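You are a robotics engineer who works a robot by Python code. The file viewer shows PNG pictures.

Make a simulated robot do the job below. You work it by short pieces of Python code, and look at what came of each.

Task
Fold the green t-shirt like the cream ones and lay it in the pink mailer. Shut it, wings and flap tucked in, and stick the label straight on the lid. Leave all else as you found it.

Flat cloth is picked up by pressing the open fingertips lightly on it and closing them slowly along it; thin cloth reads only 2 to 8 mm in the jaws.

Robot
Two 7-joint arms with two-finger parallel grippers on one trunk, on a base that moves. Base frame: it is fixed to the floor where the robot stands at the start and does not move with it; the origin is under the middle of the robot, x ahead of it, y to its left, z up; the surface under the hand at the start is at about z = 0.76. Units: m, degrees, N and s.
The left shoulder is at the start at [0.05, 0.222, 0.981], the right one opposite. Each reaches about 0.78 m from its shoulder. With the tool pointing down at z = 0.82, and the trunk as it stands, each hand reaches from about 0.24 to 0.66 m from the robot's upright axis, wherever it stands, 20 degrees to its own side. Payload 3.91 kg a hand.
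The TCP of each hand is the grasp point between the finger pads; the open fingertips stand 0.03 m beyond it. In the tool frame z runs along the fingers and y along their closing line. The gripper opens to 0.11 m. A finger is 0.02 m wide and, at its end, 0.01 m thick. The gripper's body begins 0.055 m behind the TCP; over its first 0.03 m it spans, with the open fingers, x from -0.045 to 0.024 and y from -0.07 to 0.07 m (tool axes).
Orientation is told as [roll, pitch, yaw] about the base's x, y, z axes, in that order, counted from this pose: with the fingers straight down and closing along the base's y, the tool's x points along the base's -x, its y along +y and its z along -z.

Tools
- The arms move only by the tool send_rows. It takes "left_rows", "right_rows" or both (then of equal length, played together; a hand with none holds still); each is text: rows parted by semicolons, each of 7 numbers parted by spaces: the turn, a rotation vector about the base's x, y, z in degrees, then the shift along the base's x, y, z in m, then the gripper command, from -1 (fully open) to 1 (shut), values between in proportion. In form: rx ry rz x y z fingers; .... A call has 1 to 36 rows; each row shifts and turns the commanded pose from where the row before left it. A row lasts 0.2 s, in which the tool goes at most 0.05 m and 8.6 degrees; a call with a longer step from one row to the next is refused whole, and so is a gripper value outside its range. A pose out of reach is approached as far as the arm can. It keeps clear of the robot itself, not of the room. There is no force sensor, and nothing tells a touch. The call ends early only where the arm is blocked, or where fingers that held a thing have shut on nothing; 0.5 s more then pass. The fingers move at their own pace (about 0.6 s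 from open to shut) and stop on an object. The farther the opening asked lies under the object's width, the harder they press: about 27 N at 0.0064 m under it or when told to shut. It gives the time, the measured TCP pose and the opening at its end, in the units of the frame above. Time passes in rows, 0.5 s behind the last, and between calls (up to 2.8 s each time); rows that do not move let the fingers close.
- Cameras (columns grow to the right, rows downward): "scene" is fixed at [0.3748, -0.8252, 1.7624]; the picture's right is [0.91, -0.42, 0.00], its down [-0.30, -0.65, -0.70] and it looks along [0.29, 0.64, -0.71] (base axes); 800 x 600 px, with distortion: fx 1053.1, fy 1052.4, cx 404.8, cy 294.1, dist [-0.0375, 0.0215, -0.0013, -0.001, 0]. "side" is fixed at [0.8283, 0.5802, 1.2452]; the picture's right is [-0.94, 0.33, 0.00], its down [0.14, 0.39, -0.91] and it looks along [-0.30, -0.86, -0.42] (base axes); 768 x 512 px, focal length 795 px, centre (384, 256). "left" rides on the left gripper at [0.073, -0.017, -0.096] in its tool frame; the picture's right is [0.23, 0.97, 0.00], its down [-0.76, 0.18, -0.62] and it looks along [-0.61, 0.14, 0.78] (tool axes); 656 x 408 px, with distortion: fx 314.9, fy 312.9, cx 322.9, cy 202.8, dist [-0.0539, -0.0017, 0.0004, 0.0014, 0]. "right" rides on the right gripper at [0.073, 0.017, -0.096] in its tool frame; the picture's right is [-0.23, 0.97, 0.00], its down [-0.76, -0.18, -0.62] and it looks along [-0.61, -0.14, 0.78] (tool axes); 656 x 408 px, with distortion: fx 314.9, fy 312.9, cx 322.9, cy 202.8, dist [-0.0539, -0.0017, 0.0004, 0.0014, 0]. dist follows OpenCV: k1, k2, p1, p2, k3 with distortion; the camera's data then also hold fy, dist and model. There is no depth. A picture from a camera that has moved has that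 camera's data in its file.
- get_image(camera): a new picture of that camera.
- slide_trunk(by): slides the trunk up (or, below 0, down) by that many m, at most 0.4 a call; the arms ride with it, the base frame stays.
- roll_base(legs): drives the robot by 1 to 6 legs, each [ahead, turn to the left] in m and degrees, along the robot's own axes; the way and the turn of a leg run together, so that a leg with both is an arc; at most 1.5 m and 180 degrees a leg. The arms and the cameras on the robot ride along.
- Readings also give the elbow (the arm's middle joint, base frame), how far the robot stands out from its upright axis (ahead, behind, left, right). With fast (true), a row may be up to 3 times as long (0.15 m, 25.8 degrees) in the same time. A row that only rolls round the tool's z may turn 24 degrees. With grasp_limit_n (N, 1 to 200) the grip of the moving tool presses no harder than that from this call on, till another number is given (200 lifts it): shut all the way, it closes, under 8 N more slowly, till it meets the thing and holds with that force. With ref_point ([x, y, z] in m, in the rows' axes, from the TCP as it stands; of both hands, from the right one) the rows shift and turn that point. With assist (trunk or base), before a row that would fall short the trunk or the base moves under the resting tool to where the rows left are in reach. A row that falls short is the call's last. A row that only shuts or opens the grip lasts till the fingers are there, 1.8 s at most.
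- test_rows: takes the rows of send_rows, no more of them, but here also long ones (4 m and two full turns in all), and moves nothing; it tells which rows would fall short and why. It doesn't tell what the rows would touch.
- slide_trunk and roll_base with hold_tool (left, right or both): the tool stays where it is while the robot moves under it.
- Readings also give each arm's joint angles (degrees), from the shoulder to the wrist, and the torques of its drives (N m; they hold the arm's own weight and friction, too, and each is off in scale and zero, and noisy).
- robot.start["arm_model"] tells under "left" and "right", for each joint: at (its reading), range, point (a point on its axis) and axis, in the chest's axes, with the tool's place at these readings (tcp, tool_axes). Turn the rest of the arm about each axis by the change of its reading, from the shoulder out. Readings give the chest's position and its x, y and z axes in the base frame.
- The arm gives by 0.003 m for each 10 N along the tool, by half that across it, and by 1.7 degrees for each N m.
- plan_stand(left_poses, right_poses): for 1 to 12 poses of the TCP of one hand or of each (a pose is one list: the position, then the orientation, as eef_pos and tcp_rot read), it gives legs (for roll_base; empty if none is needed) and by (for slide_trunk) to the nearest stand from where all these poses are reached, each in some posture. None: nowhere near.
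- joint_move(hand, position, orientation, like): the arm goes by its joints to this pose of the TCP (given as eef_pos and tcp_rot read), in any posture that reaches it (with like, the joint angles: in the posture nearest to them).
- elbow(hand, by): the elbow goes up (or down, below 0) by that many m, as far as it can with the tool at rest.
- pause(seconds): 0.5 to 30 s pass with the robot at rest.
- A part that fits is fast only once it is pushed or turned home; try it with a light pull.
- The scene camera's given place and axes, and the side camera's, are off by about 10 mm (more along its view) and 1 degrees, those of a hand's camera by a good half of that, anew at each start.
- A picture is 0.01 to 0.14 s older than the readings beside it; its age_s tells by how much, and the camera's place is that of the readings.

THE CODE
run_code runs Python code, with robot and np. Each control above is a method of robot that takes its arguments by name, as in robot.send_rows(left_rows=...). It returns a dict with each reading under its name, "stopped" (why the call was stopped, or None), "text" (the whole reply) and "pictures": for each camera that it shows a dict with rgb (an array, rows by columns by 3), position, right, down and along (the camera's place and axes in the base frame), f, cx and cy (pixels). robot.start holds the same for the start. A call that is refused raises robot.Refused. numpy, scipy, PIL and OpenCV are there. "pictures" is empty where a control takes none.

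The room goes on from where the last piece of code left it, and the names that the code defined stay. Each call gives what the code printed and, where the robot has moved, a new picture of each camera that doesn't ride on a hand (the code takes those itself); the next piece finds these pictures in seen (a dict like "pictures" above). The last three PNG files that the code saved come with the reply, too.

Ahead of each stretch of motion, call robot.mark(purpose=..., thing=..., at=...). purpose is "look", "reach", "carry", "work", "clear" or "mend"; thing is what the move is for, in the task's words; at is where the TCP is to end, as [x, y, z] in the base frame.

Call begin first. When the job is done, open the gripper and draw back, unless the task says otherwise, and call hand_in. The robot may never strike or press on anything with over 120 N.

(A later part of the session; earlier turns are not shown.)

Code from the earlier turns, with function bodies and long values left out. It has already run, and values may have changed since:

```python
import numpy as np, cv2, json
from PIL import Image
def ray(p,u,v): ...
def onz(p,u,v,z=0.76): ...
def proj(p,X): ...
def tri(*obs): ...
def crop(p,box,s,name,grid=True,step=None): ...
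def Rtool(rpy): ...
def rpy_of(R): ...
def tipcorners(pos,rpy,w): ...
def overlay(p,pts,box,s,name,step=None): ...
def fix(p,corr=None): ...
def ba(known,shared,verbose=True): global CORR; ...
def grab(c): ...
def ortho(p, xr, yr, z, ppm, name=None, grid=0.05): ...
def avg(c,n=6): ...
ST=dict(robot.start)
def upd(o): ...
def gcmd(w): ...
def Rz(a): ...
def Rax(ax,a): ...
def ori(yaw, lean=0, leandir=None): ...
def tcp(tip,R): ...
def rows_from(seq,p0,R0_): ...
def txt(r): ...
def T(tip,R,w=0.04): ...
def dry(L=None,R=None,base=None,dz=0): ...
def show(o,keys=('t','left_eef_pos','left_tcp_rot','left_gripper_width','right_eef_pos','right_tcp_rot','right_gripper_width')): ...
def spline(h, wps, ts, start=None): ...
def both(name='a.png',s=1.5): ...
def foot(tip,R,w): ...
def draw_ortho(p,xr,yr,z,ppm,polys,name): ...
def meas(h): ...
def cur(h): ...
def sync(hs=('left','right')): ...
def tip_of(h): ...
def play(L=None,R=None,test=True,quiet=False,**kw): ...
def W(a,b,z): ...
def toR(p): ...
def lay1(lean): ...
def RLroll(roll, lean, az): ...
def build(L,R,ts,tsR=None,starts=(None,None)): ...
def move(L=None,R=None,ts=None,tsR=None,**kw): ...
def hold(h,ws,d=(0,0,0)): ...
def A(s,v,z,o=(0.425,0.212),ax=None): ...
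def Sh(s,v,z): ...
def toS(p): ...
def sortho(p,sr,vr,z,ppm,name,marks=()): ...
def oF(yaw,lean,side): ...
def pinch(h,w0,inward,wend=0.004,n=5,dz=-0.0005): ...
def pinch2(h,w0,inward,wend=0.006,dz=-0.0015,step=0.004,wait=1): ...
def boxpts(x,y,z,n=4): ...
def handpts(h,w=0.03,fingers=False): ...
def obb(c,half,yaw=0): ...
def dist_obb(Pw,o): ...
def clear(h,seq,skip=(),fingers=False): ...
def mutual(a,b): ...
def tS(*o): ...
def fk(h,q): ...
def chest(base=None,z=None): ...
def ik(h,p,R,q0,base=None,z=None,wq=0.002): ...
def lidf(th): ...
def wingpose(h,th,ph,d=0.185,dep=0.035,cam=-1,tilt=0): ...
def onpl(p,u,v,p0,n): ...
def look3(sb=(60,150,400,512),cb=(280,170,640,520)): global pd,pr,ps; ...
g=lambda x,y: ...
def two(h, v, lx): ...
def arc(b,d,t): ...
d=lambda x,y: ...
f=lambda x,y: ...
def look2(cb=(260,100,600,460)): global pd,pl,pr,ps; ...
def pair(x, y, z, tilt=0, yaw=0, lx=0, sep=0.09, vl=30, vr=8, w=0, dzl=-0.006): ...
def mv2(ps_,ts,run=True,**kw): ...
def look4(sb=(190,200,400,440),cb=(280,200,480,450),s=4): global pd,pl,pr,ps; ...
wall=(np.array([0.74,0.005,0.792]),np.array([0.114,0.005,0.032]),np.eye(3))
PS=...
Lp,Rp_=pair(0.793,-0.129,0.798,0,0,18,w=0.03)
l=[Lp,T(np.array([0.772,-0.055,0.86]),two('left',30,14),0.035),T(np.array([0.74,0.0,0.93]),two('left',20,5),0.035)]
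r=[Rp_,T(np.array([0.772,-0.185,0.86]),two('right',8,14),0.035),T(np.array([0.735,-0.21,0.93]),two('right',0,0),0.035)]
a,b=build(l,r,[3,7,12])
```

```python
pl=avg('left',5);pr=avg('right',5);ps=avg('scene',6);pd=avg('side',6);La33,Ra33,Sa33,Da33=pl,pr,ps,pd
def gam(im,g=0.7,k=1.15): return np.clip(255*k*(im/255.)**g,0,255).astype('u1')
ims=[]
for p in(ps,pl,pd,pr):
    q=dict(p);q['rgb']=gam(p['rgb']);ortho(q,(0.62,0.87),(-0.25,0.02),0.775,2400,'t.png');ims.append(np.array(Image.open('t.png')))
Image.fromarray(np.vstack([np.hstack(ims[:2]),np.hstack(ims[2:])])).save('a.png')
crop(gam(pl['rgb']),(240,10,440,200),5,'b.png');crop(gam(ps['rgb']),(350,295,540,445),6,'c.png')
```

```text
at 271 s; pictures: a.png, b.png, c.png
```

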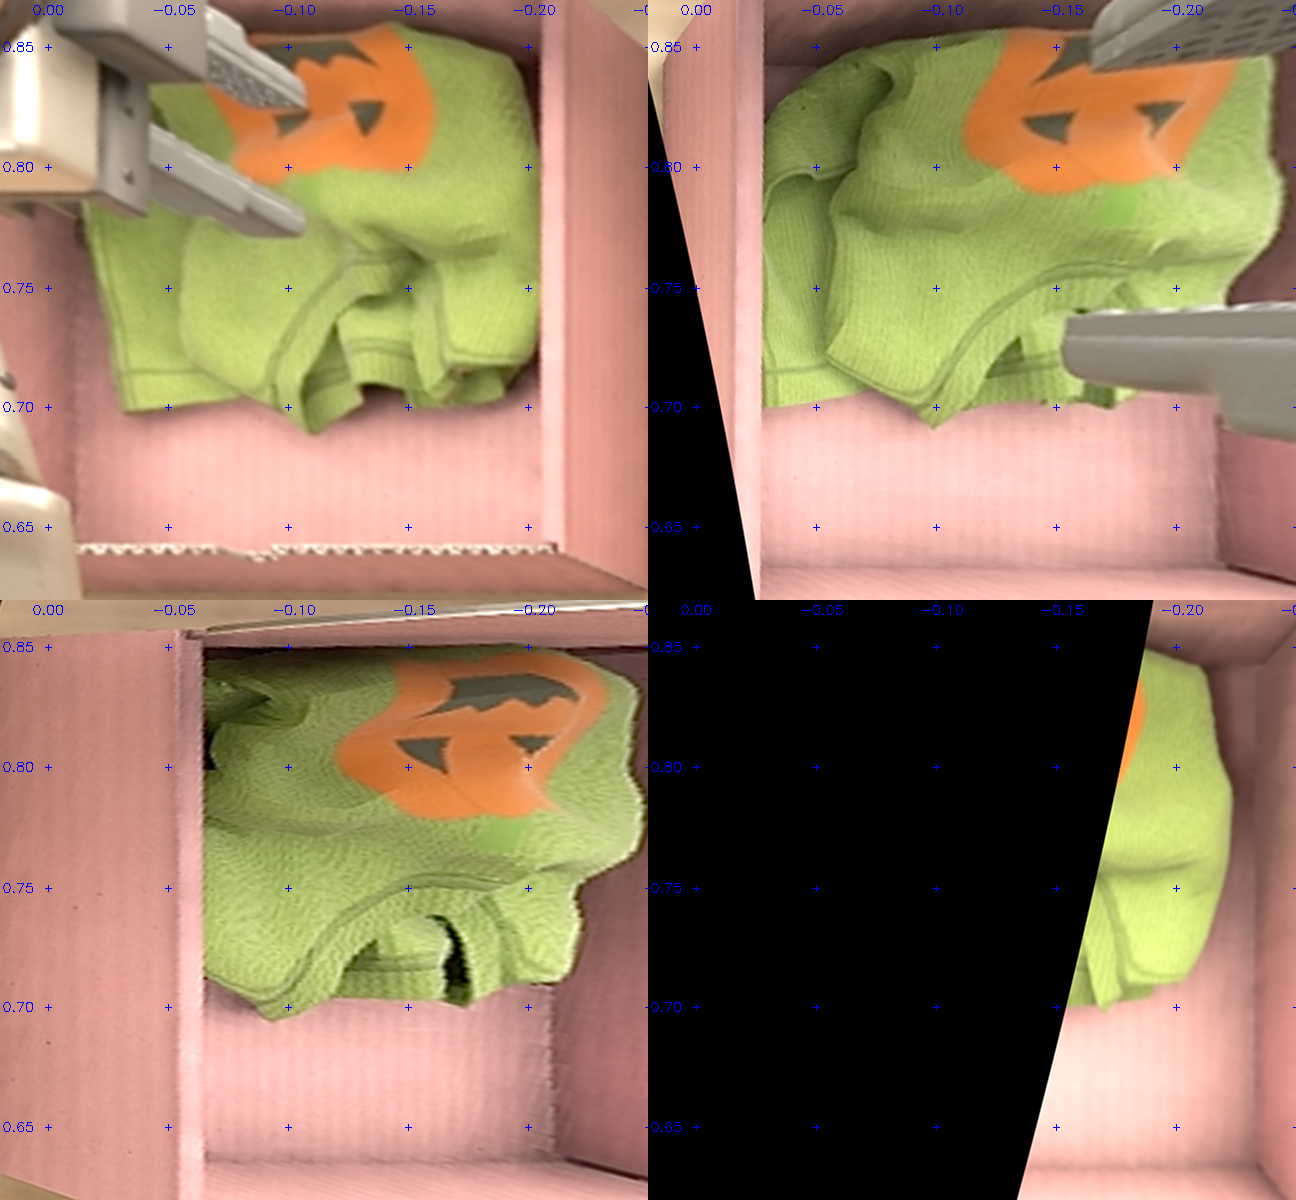

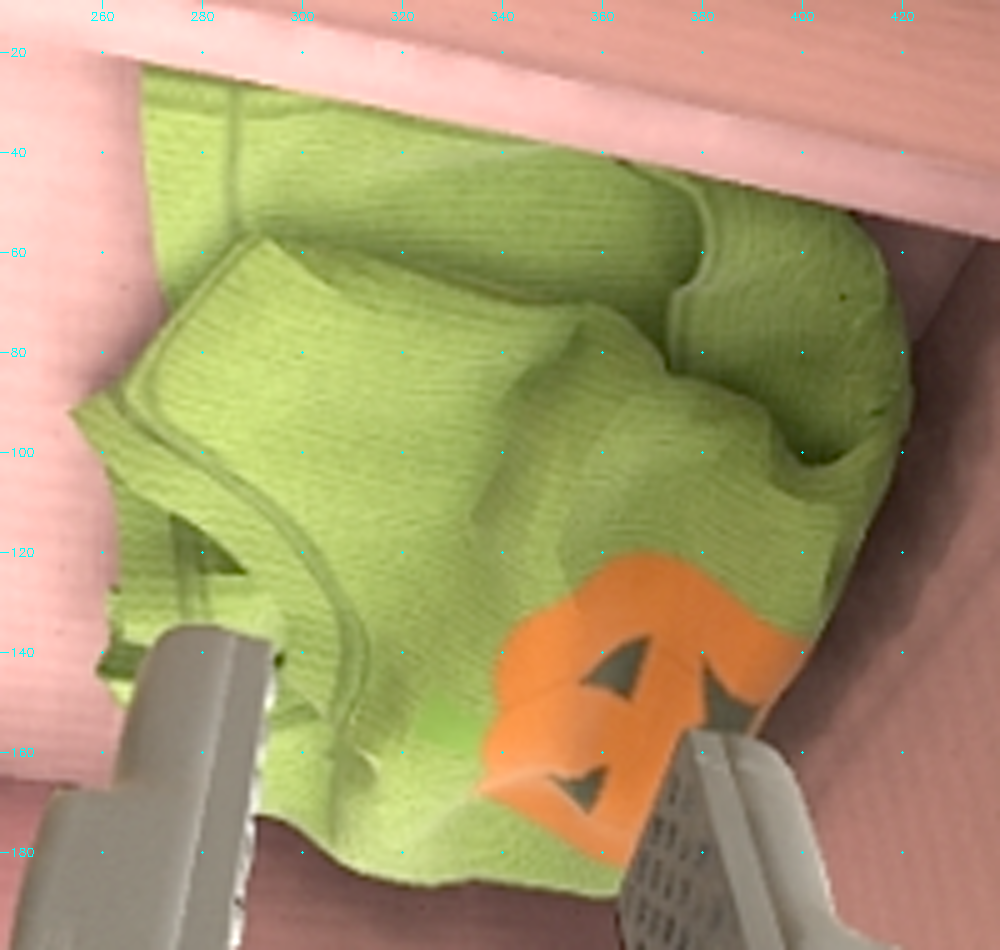

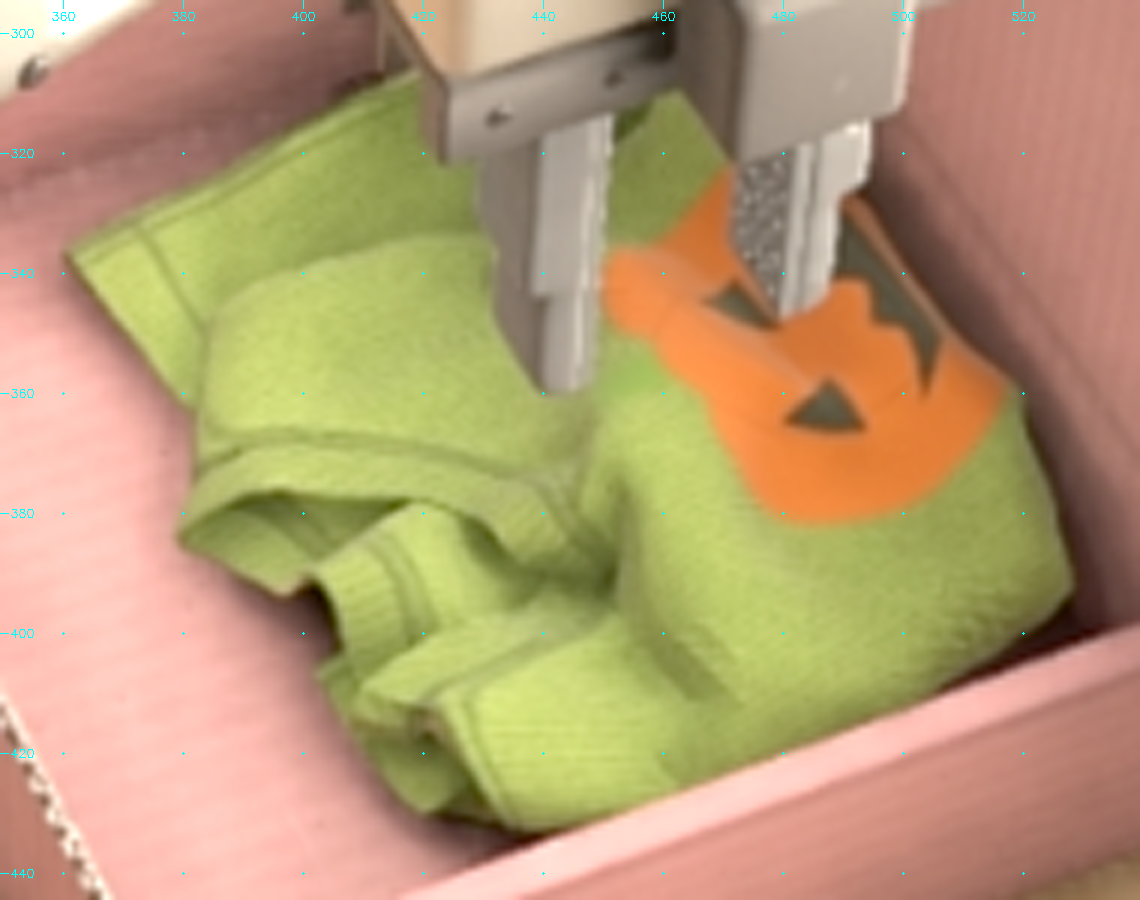

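```python
print('neck L',tri((ps,379,384),(pl,254,92),(pd,271,397)))
print('shoulder seam/collar',tri((ps,383,372),(pl,264,88),(pd,258,399)))
print('back ridge',tri((ps,402,391),(pd,246,364)))
print('neck R',tri((ps,409,412),(pd,249,358),(pr,*g(413,645-612))))
print('eyeR',tri((ps,487,358),(pl,360,163)),'eyeL',tri((ps,472,341.5),(pl,369,137)))
print('stem',tri((ps,455,358),(pl,329,153),(pd,182,362)))
print('shoulderL',onz(pl,291,57,0.775),onz(pl,291,57,0.785))
for uv in((360.5,337),(372,331),(390,322),(418,307),(381,362)): print('ear',uv,onz(ps,*uv,0.767).round(4))
for uv in((268,24),(270,50),(273,70)): print('hem',uv,onz(pl,*uv,0.767).round(4))
# collar band outer seam: scene curve against left-camera curve
cs=np.array([(385,369),(392,367),(405,367),(418,369),(430,372),(440,378)]);cl=np.array([(266,91),(272,97),(285,104),(297,113),(306,124),(311,138),(310,150)])
cl=np.vstack([np.linspace(cl[i],cl[i+1],20) for i in range(len(cl)-1)])
for uv in cs:
    best=min((tri((ps,*uv),(pl,*c)) for c in cl),key=lambda t:t[1][0]);print(uv,best)
```

```text
neck L (array([ 0.6919, -0.1041,  0.7672]), [0.0005, 0.0011, 0.0013])
shoulder seam/collar (array([ 0.7035, -0.0938,  0.7733]), [0.0021, 0.0026, 0.0047])
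back ridge (array([ 0.7078, -0.1396,  0.7883]), [0.0025, 0.0025])
neck R (array([ 0.7022, -0.1674,  0.7803]), [0.0021, 0.0018, 0.0027])
eyeR (array([ 0.8113, -0.1472,  0.8054]), [0.0005, 0.0005]) eyeL (array([ 0.8099, -0.1123,  0.7988]), [0.0004, 0.0004])
stem (array([ 0.7747, -0.1344,  0.8085]), [0.0011, 0.0019, 0.0008])
shoulderL [ 0.7216 -0.0545  0.775 ] [ 0.7212 -0.0477  0.785 ]
ear (360.5, 337) [ 0.7006 -0.026   0.767 ]
ear (372, 331) [ 0.7176 -0.0227  0.767 ]
ear (390, 322) [ 0.7445 -0.0179  0.767 ]
ear (418, 307) [ 0.7878 -0.0089  0.767 ]
ear (381, 362) [ 0.7077 -0.0732  0.767 ]
hem (268, 24) [ 0.6998 -0.0337  0.767 ]
hem (270, 50) [ 0.7032 -0.0567  0.767 ]
hem (273, 70) [ 0.7075 -0.0765  0.767 ]
[385 369] (array([ 0.7039, -0.0933,  0.7779]), [0.0001, 0.0001])
[392 367] (array([ 0.7118, -0.0967,  0.7817]), [0.0001, 0.0001])
[405 367] (array([ 0.7256, -0.1034,  0.7823]), [0.0001, 0.0001])
[418 369] (array([ 0.7384, -0.1133,  0.7833]), [0.0001, 0.0001])
[430 372] (array([ 0.7483, -0.125 ,  0.7858]), [0.0001, 0.0001])
[440 378] (array([ 0.7546, -0.1394,  0.7878]), [0.0, 0.0])
at 271 s; pictures: none, as the robot has not moved
```

```python
Rc=ori(0)
r=[T(np.array([0.725,-0.16,0.89]),ori(-45),0.032),T(np.array([0.716,-0.104,0.82]),Rc,0.032),T(np.array([0.716,-0.101,0.7705]),Rc,0.032)]
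l=[T(np.array([0.73,0.045,0.93]),Rz(20)@two('left',22,5),0.035)]
a,b=build(l,r,[8],[6,13,17]);clear('right',b);mutual(a,b)
robot.mark(purpose='mend',thing='green t-shirt',at=[float(x) for x in r[-1][0]])
o=play(a,b);look4(sb=(90,280,380,480),cb=(300,240,560,470),s=3)
```

```text
right {'table': (0.095, 18), 'printer': (0.183, 18), 'label': (0.177, 18), 'box': (0.032, 18), 'lid': (0.045, 1), 'stack': (0.091, 18)}
hands apart 0.059 16
left tip [0.7296 0.0448 0.9306] err mm [-0.4 -0.3  0.7] deg [0.2 0.1 0. ] w 0.0357 q [84.0, 30.7, -76.4, 96.0, 78.2, -80.0, 6.8]
right tip [ 0.7165 -0.1006  0.7704] err mm [ 0.7  0.4 -0.1] deg [ 0.   0.3 -0.1] w 0.0313 q [84.5, 16.0, -104.0, 64.2, -87.8, 73.9, -144.8]
t 275.6 stopped None chest z 1.1033
at 276 s; pictures: scene, side, a.png, b.png, c.png
```

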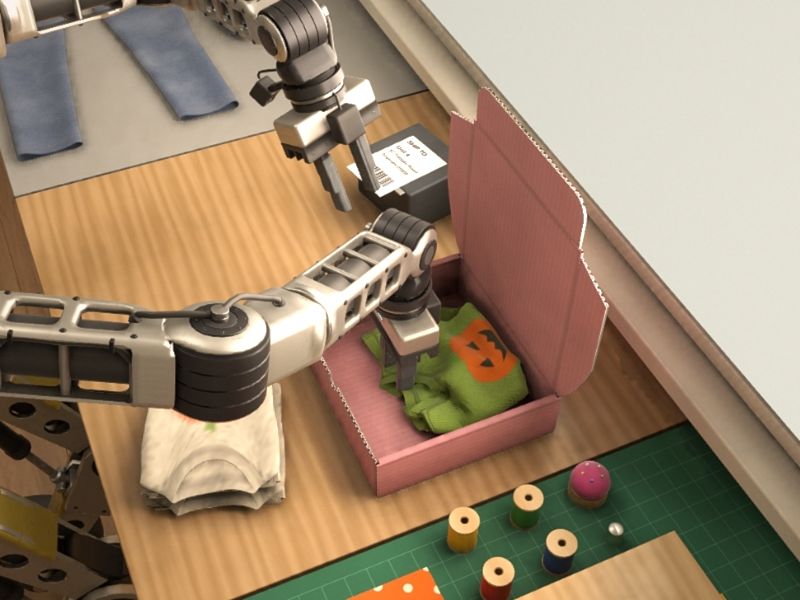

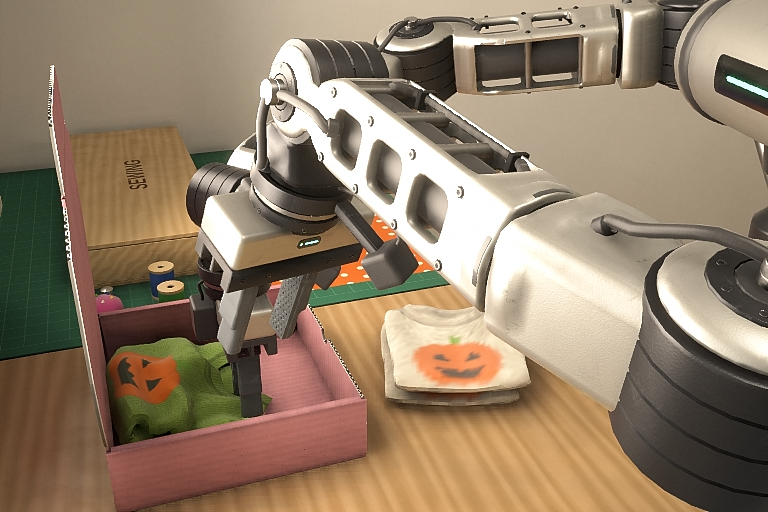

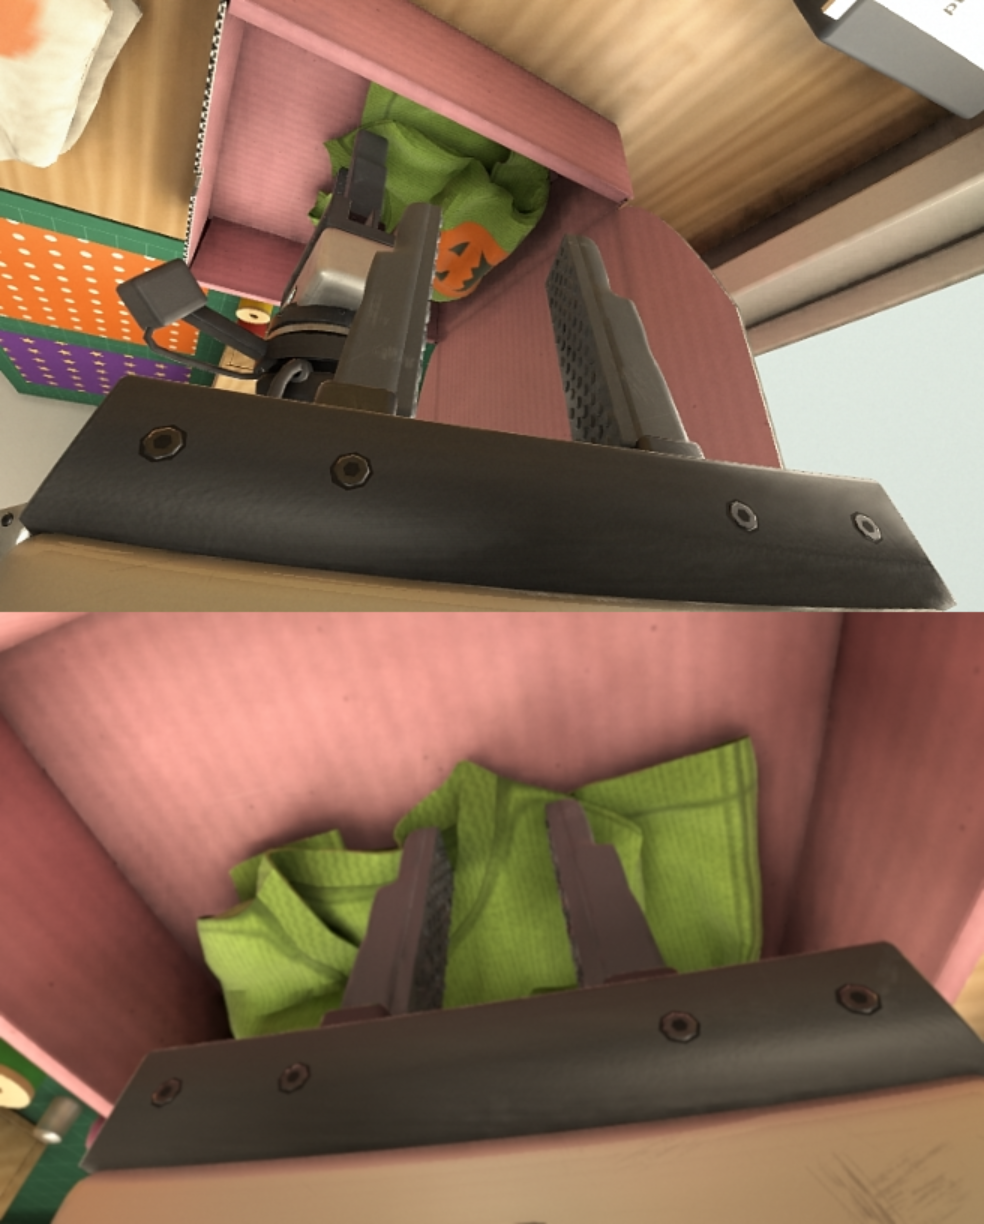

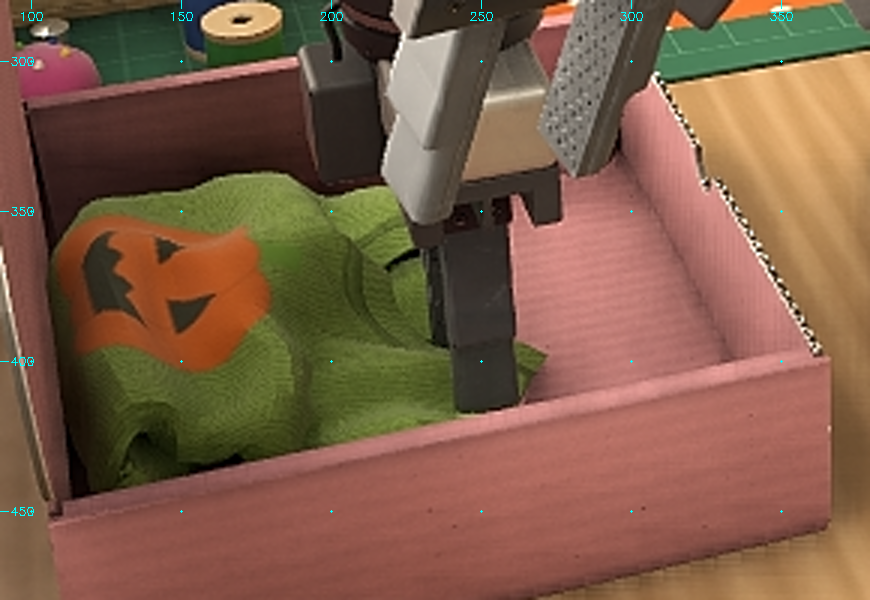

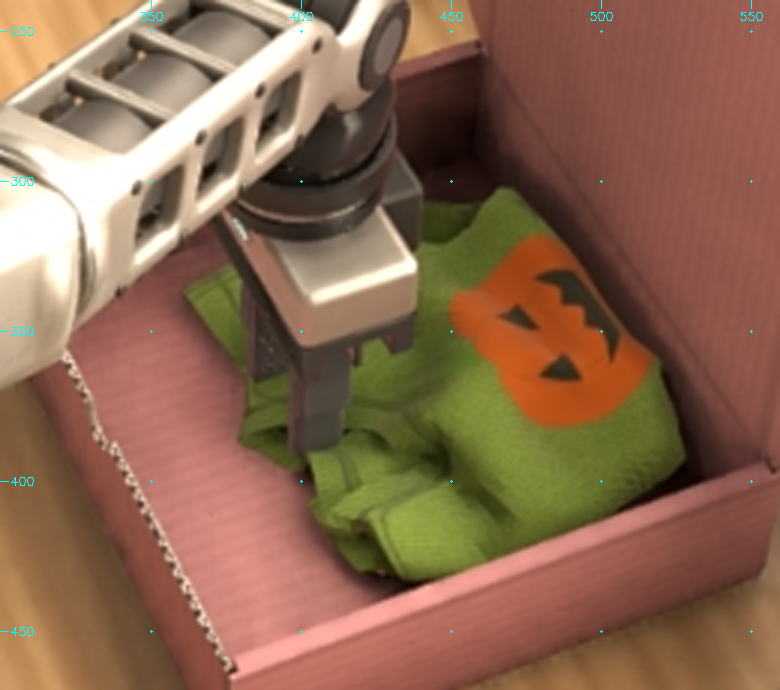

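```python
p,R=cur('right');seq=[(p+[0,0,-0.0015],R,0.026),(p+[0,0,-0.002],R,0.019),(p+[0,0,-0.002],R,0.0125),(p+[0,0,-0.002],R,0),(p+[0,0,-0.002],R,0)]
o=play(None,seq,test=False)
if ST['right_gripper_width']>0.0015:
    o=move(None,[T(np.array([0.724,-0.106,0.80]),Rc,0),T(np.array([0.745,-0.115,0.845]),Rc,0)],[3,7])
look4(sb=(90,280,380,480),cb=(300,240,560,470),s=3)
```

```text
right tip [ 0.7167 -0.1013  0.7692] err mm [ 0.8 -0.2  0.7] deg [-0.1  0.1 -0.1] w 0.0041 q [84.4, 16.1, -104.1, 64.2, -88.1, 73.7, -144.7]
t 277.5 stopped None chest z 1.1033
right tip [ 0.7448 -0.1147  0.8455] err mm [-0.1  0.3  0.5] deg [ 0.   0.2 -0.1] w 0.0041 q [90.8, 14.2, -100.3, 56.9, -83.8, 82.1, -151.0]
t 279.4 stopped None chest z 1.1033
at 280 s; pictures: scene, side, a.png, b.png, c.png
```

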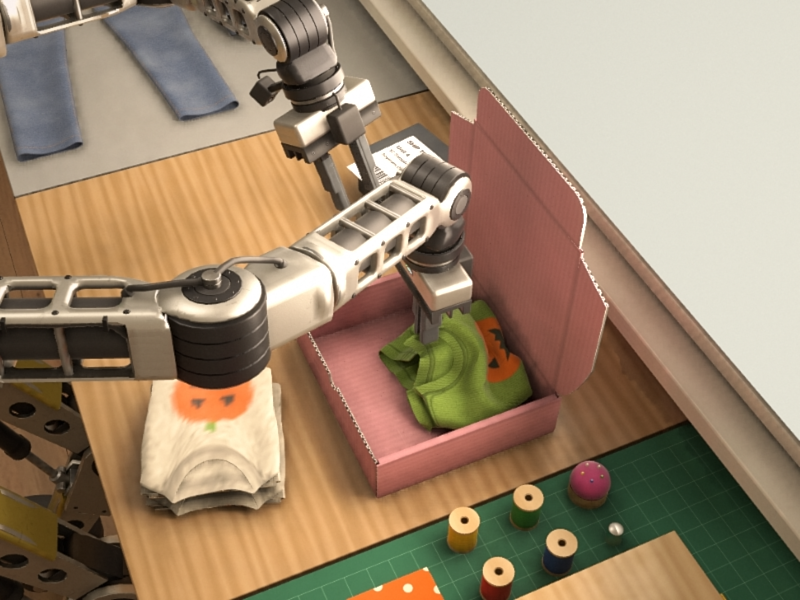

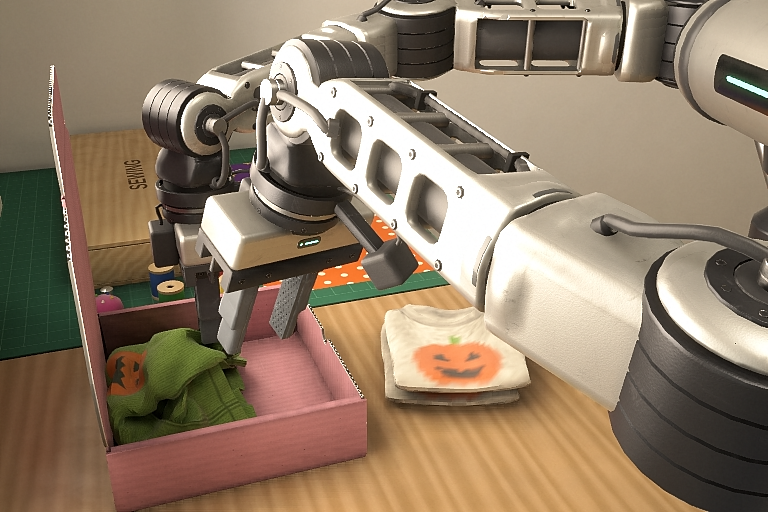

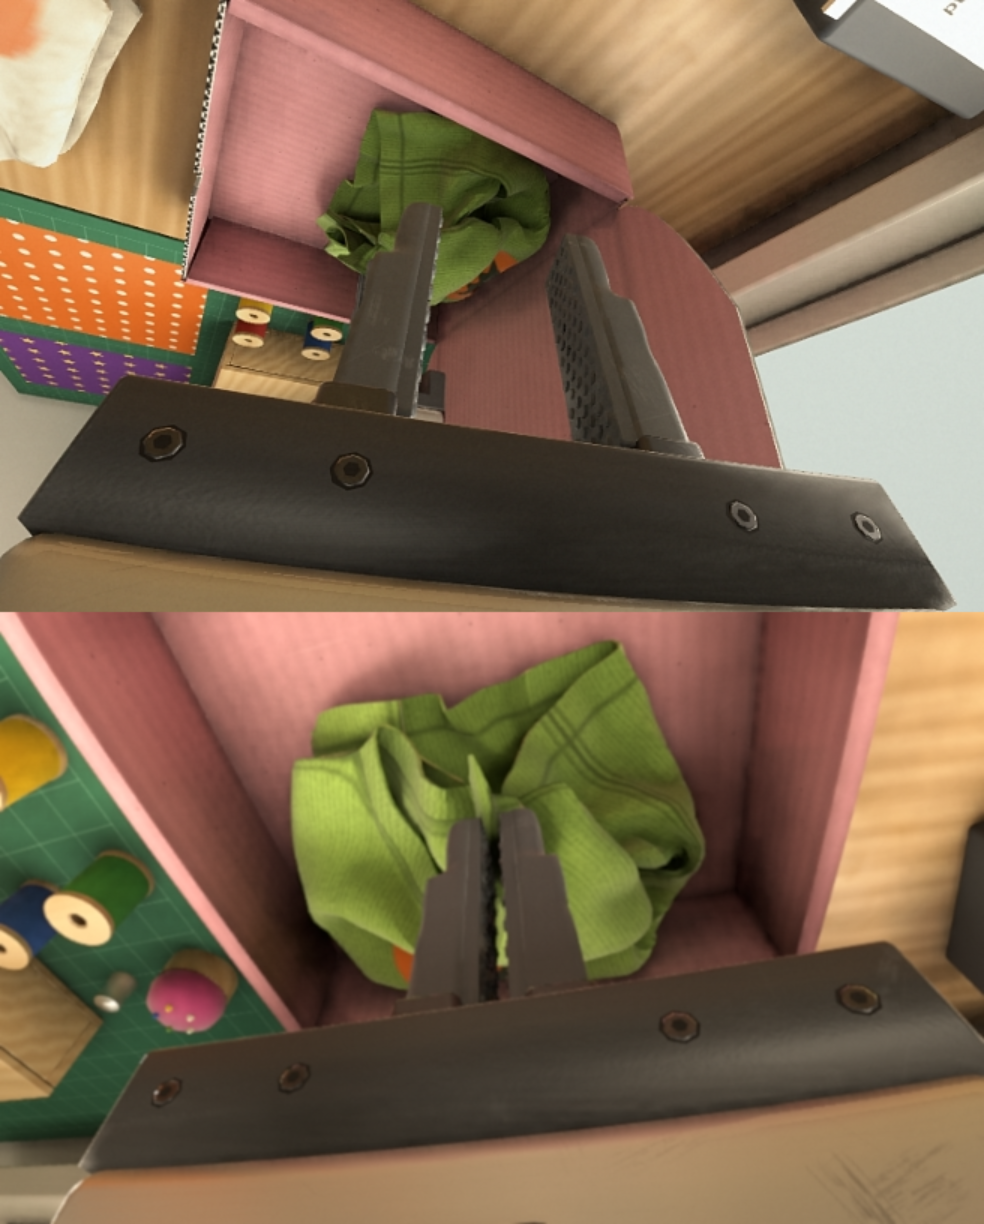

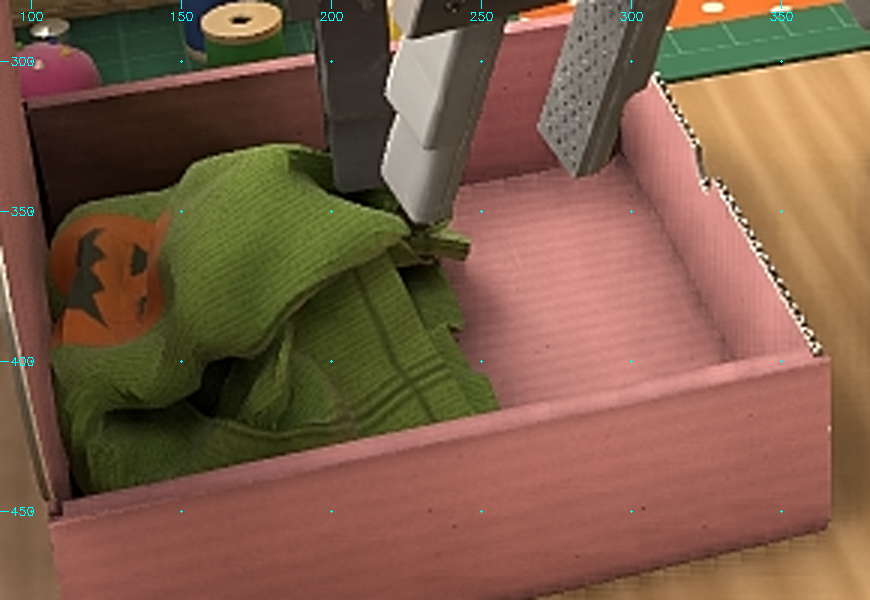

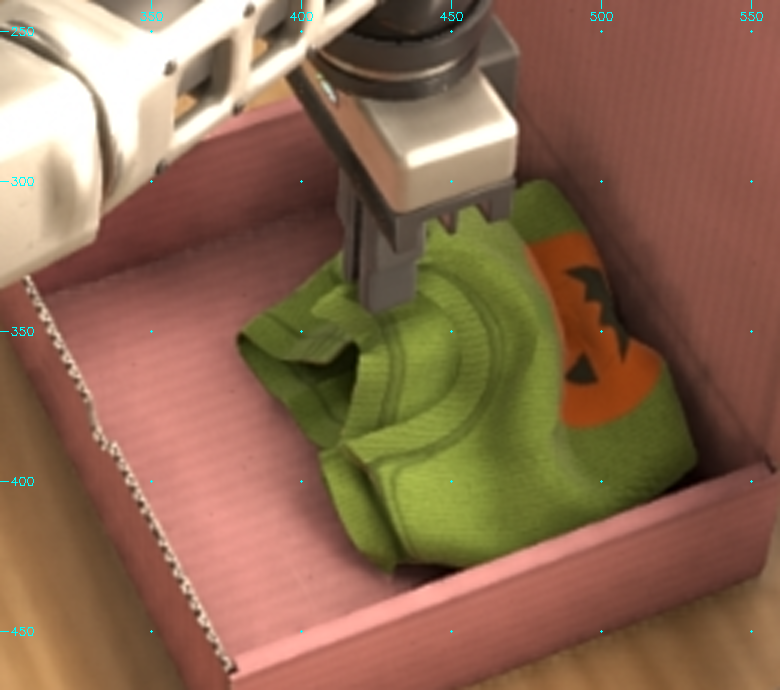

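```python
pl=avg('left',5);pr=avg('right',5);ps=avg('scene',6);pd=avg('side',6);La34,Ra34,Sa34,Da34=pl,pr,ps,pd
crop(gam(pr['rgb'],0.8,1.1),(180,0,490,270),4,'a.png');crop(gam(pl['rgb'],0.65),(200,60,380,215),6,'b.png');crop(gam(pd['rgb'],0.65),(100,315,270,450),7,'c.png')
print('corner',tri((pr,*g(615,642-612)),(pl,*g(375,109)),(ps,379,352.5)))
print('seam at hem',tri((pr,*g(549,712-612)),(pl,*g(355,166)),(pd,234,399)))
print('seam x stitch',tri((pr,*g(575,745-612)),(pl,*g(381,166)),(pd,226,406)))
```

```text
corner (array([ 0.7112, -0.0593,  0.7678]), [0.0004, 0.0004, 0.0002])
seam at hem (array([ 0.7243, -0.0924,  0.7833]), [0.0045, 0.0119, 0.0085])
seam x stitch (array([ 0.7373, -0.0834,  0.784 ]), [0.0054, 0.0101, 0.0057])
at 280 s; pictures: a.png, b.png, c.png
```

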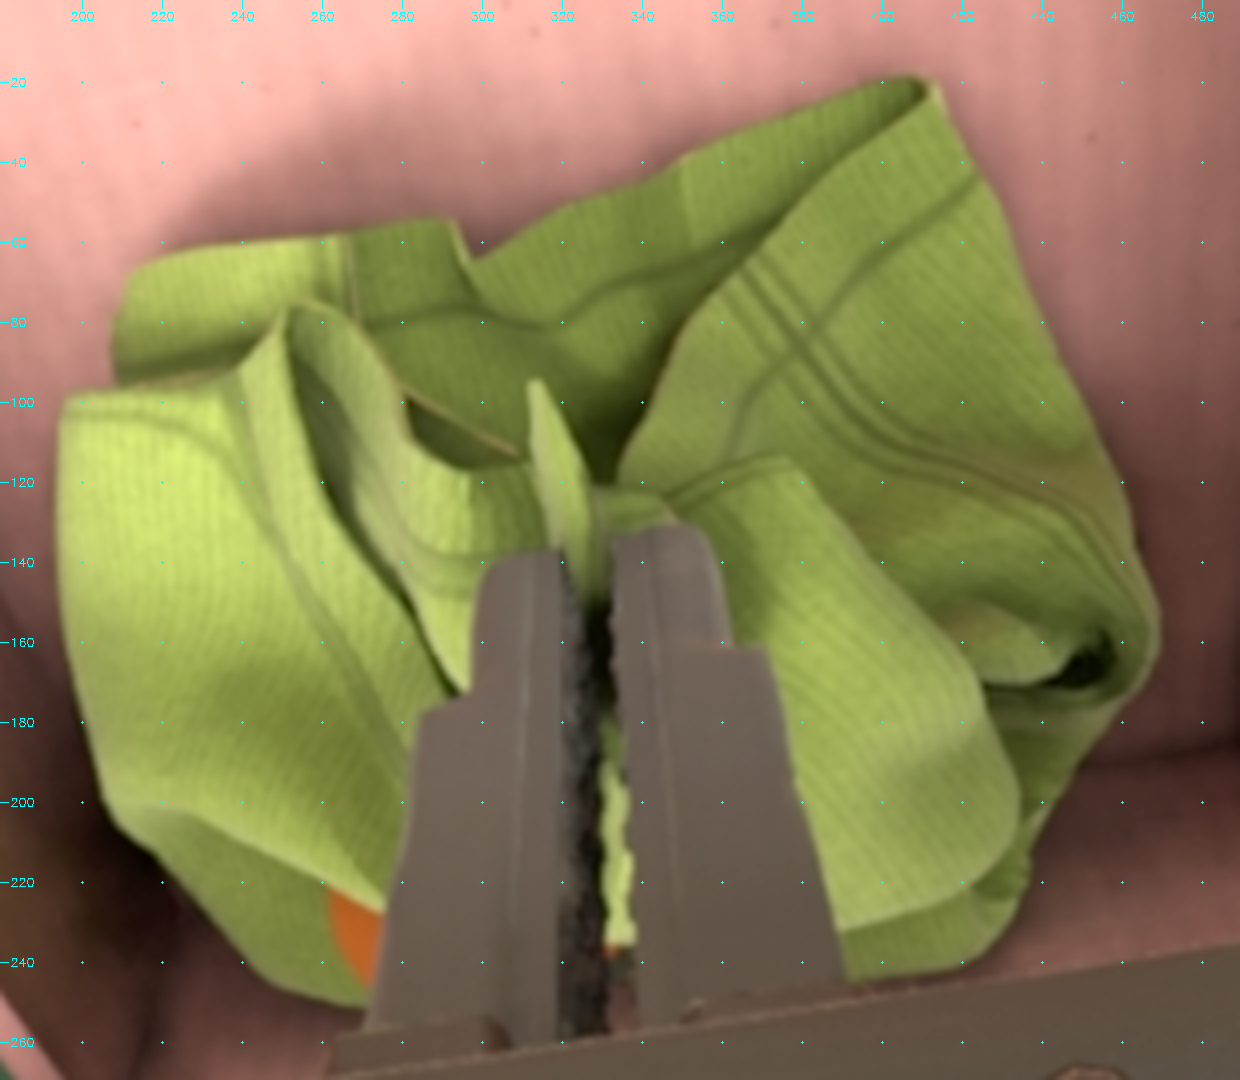

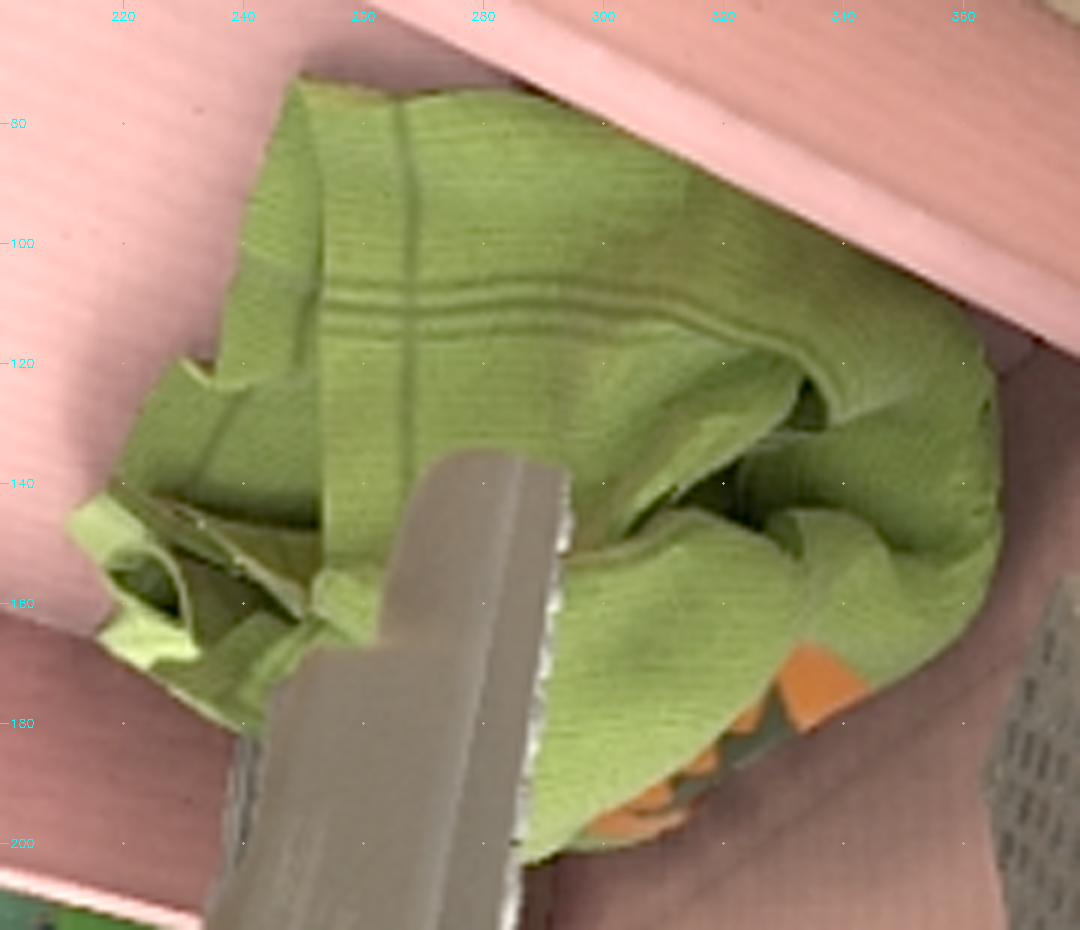

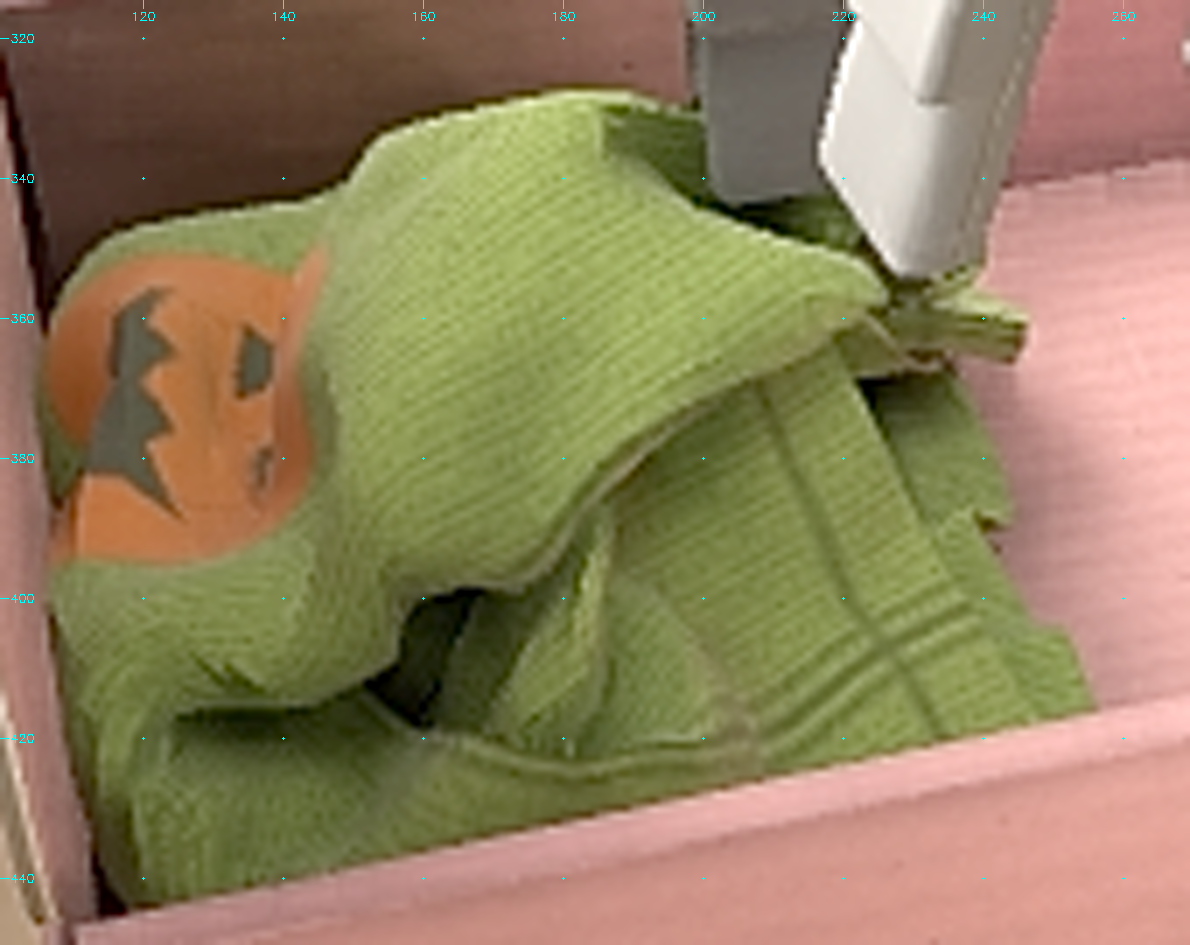

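```python
r=[T(np.array(t),Rc,0) for t in((0.727,-0.148,0.824),(0.713,-0.153,0.802),(0.704,-0.130,0.797),(0.697,-0.104,0.792))]
a,b=build(None,r,[4,8,12,16]);clear('right',b);mutual([cur('left')+(0.035,)],b)
robot.mark(purpose='work',thing='green t-shirt',at=[float(x) for x in r[-1][0]])
o=play(None,b)
def look5():
    global pl,pr,ps,pd
    pl=avg('left',4);pr=avg('right',4);ps=avg('scene',5);pd=avg('side',5)
    Image.fromarray(cv2.resize(gam(np.vstack([pl['rgb'],pr['rgb']]),0.8,1.05),None,fx=1.7,fy=1.7,interpolation=cv2.INTER_CUBIC)).save('a.png');crop(gam(pd['rgb'],0.75,1.05),(90,300,370,460),4,'b.png');crop(gam(ps['rgb'],0.8,1.05),(320,270,560,460),5,'c.png')
look5()
```

```text
right {'table': (0.117, 15), 'printer': (0.199, 15), 'label': (0.19, 15), 'box': (0.053, 15), 'lid': (0.059, 0), 'stack': (0.105, 15)}
hands apart 0.061 15
right tip [ 0.6972 -0.1038  0.792 ] err mm [ 0.3  0.3 -0. ] deg [-0.1  0.1 -0.1] w 0.0041 q [86.8, 20.7, -102.9, 73.4, -88.9, 75.9, -140.5]
t 283.4 stopped None chest z 1.1033
at 284 s; pictures: scene, side, a.png, b.png, c.png
```

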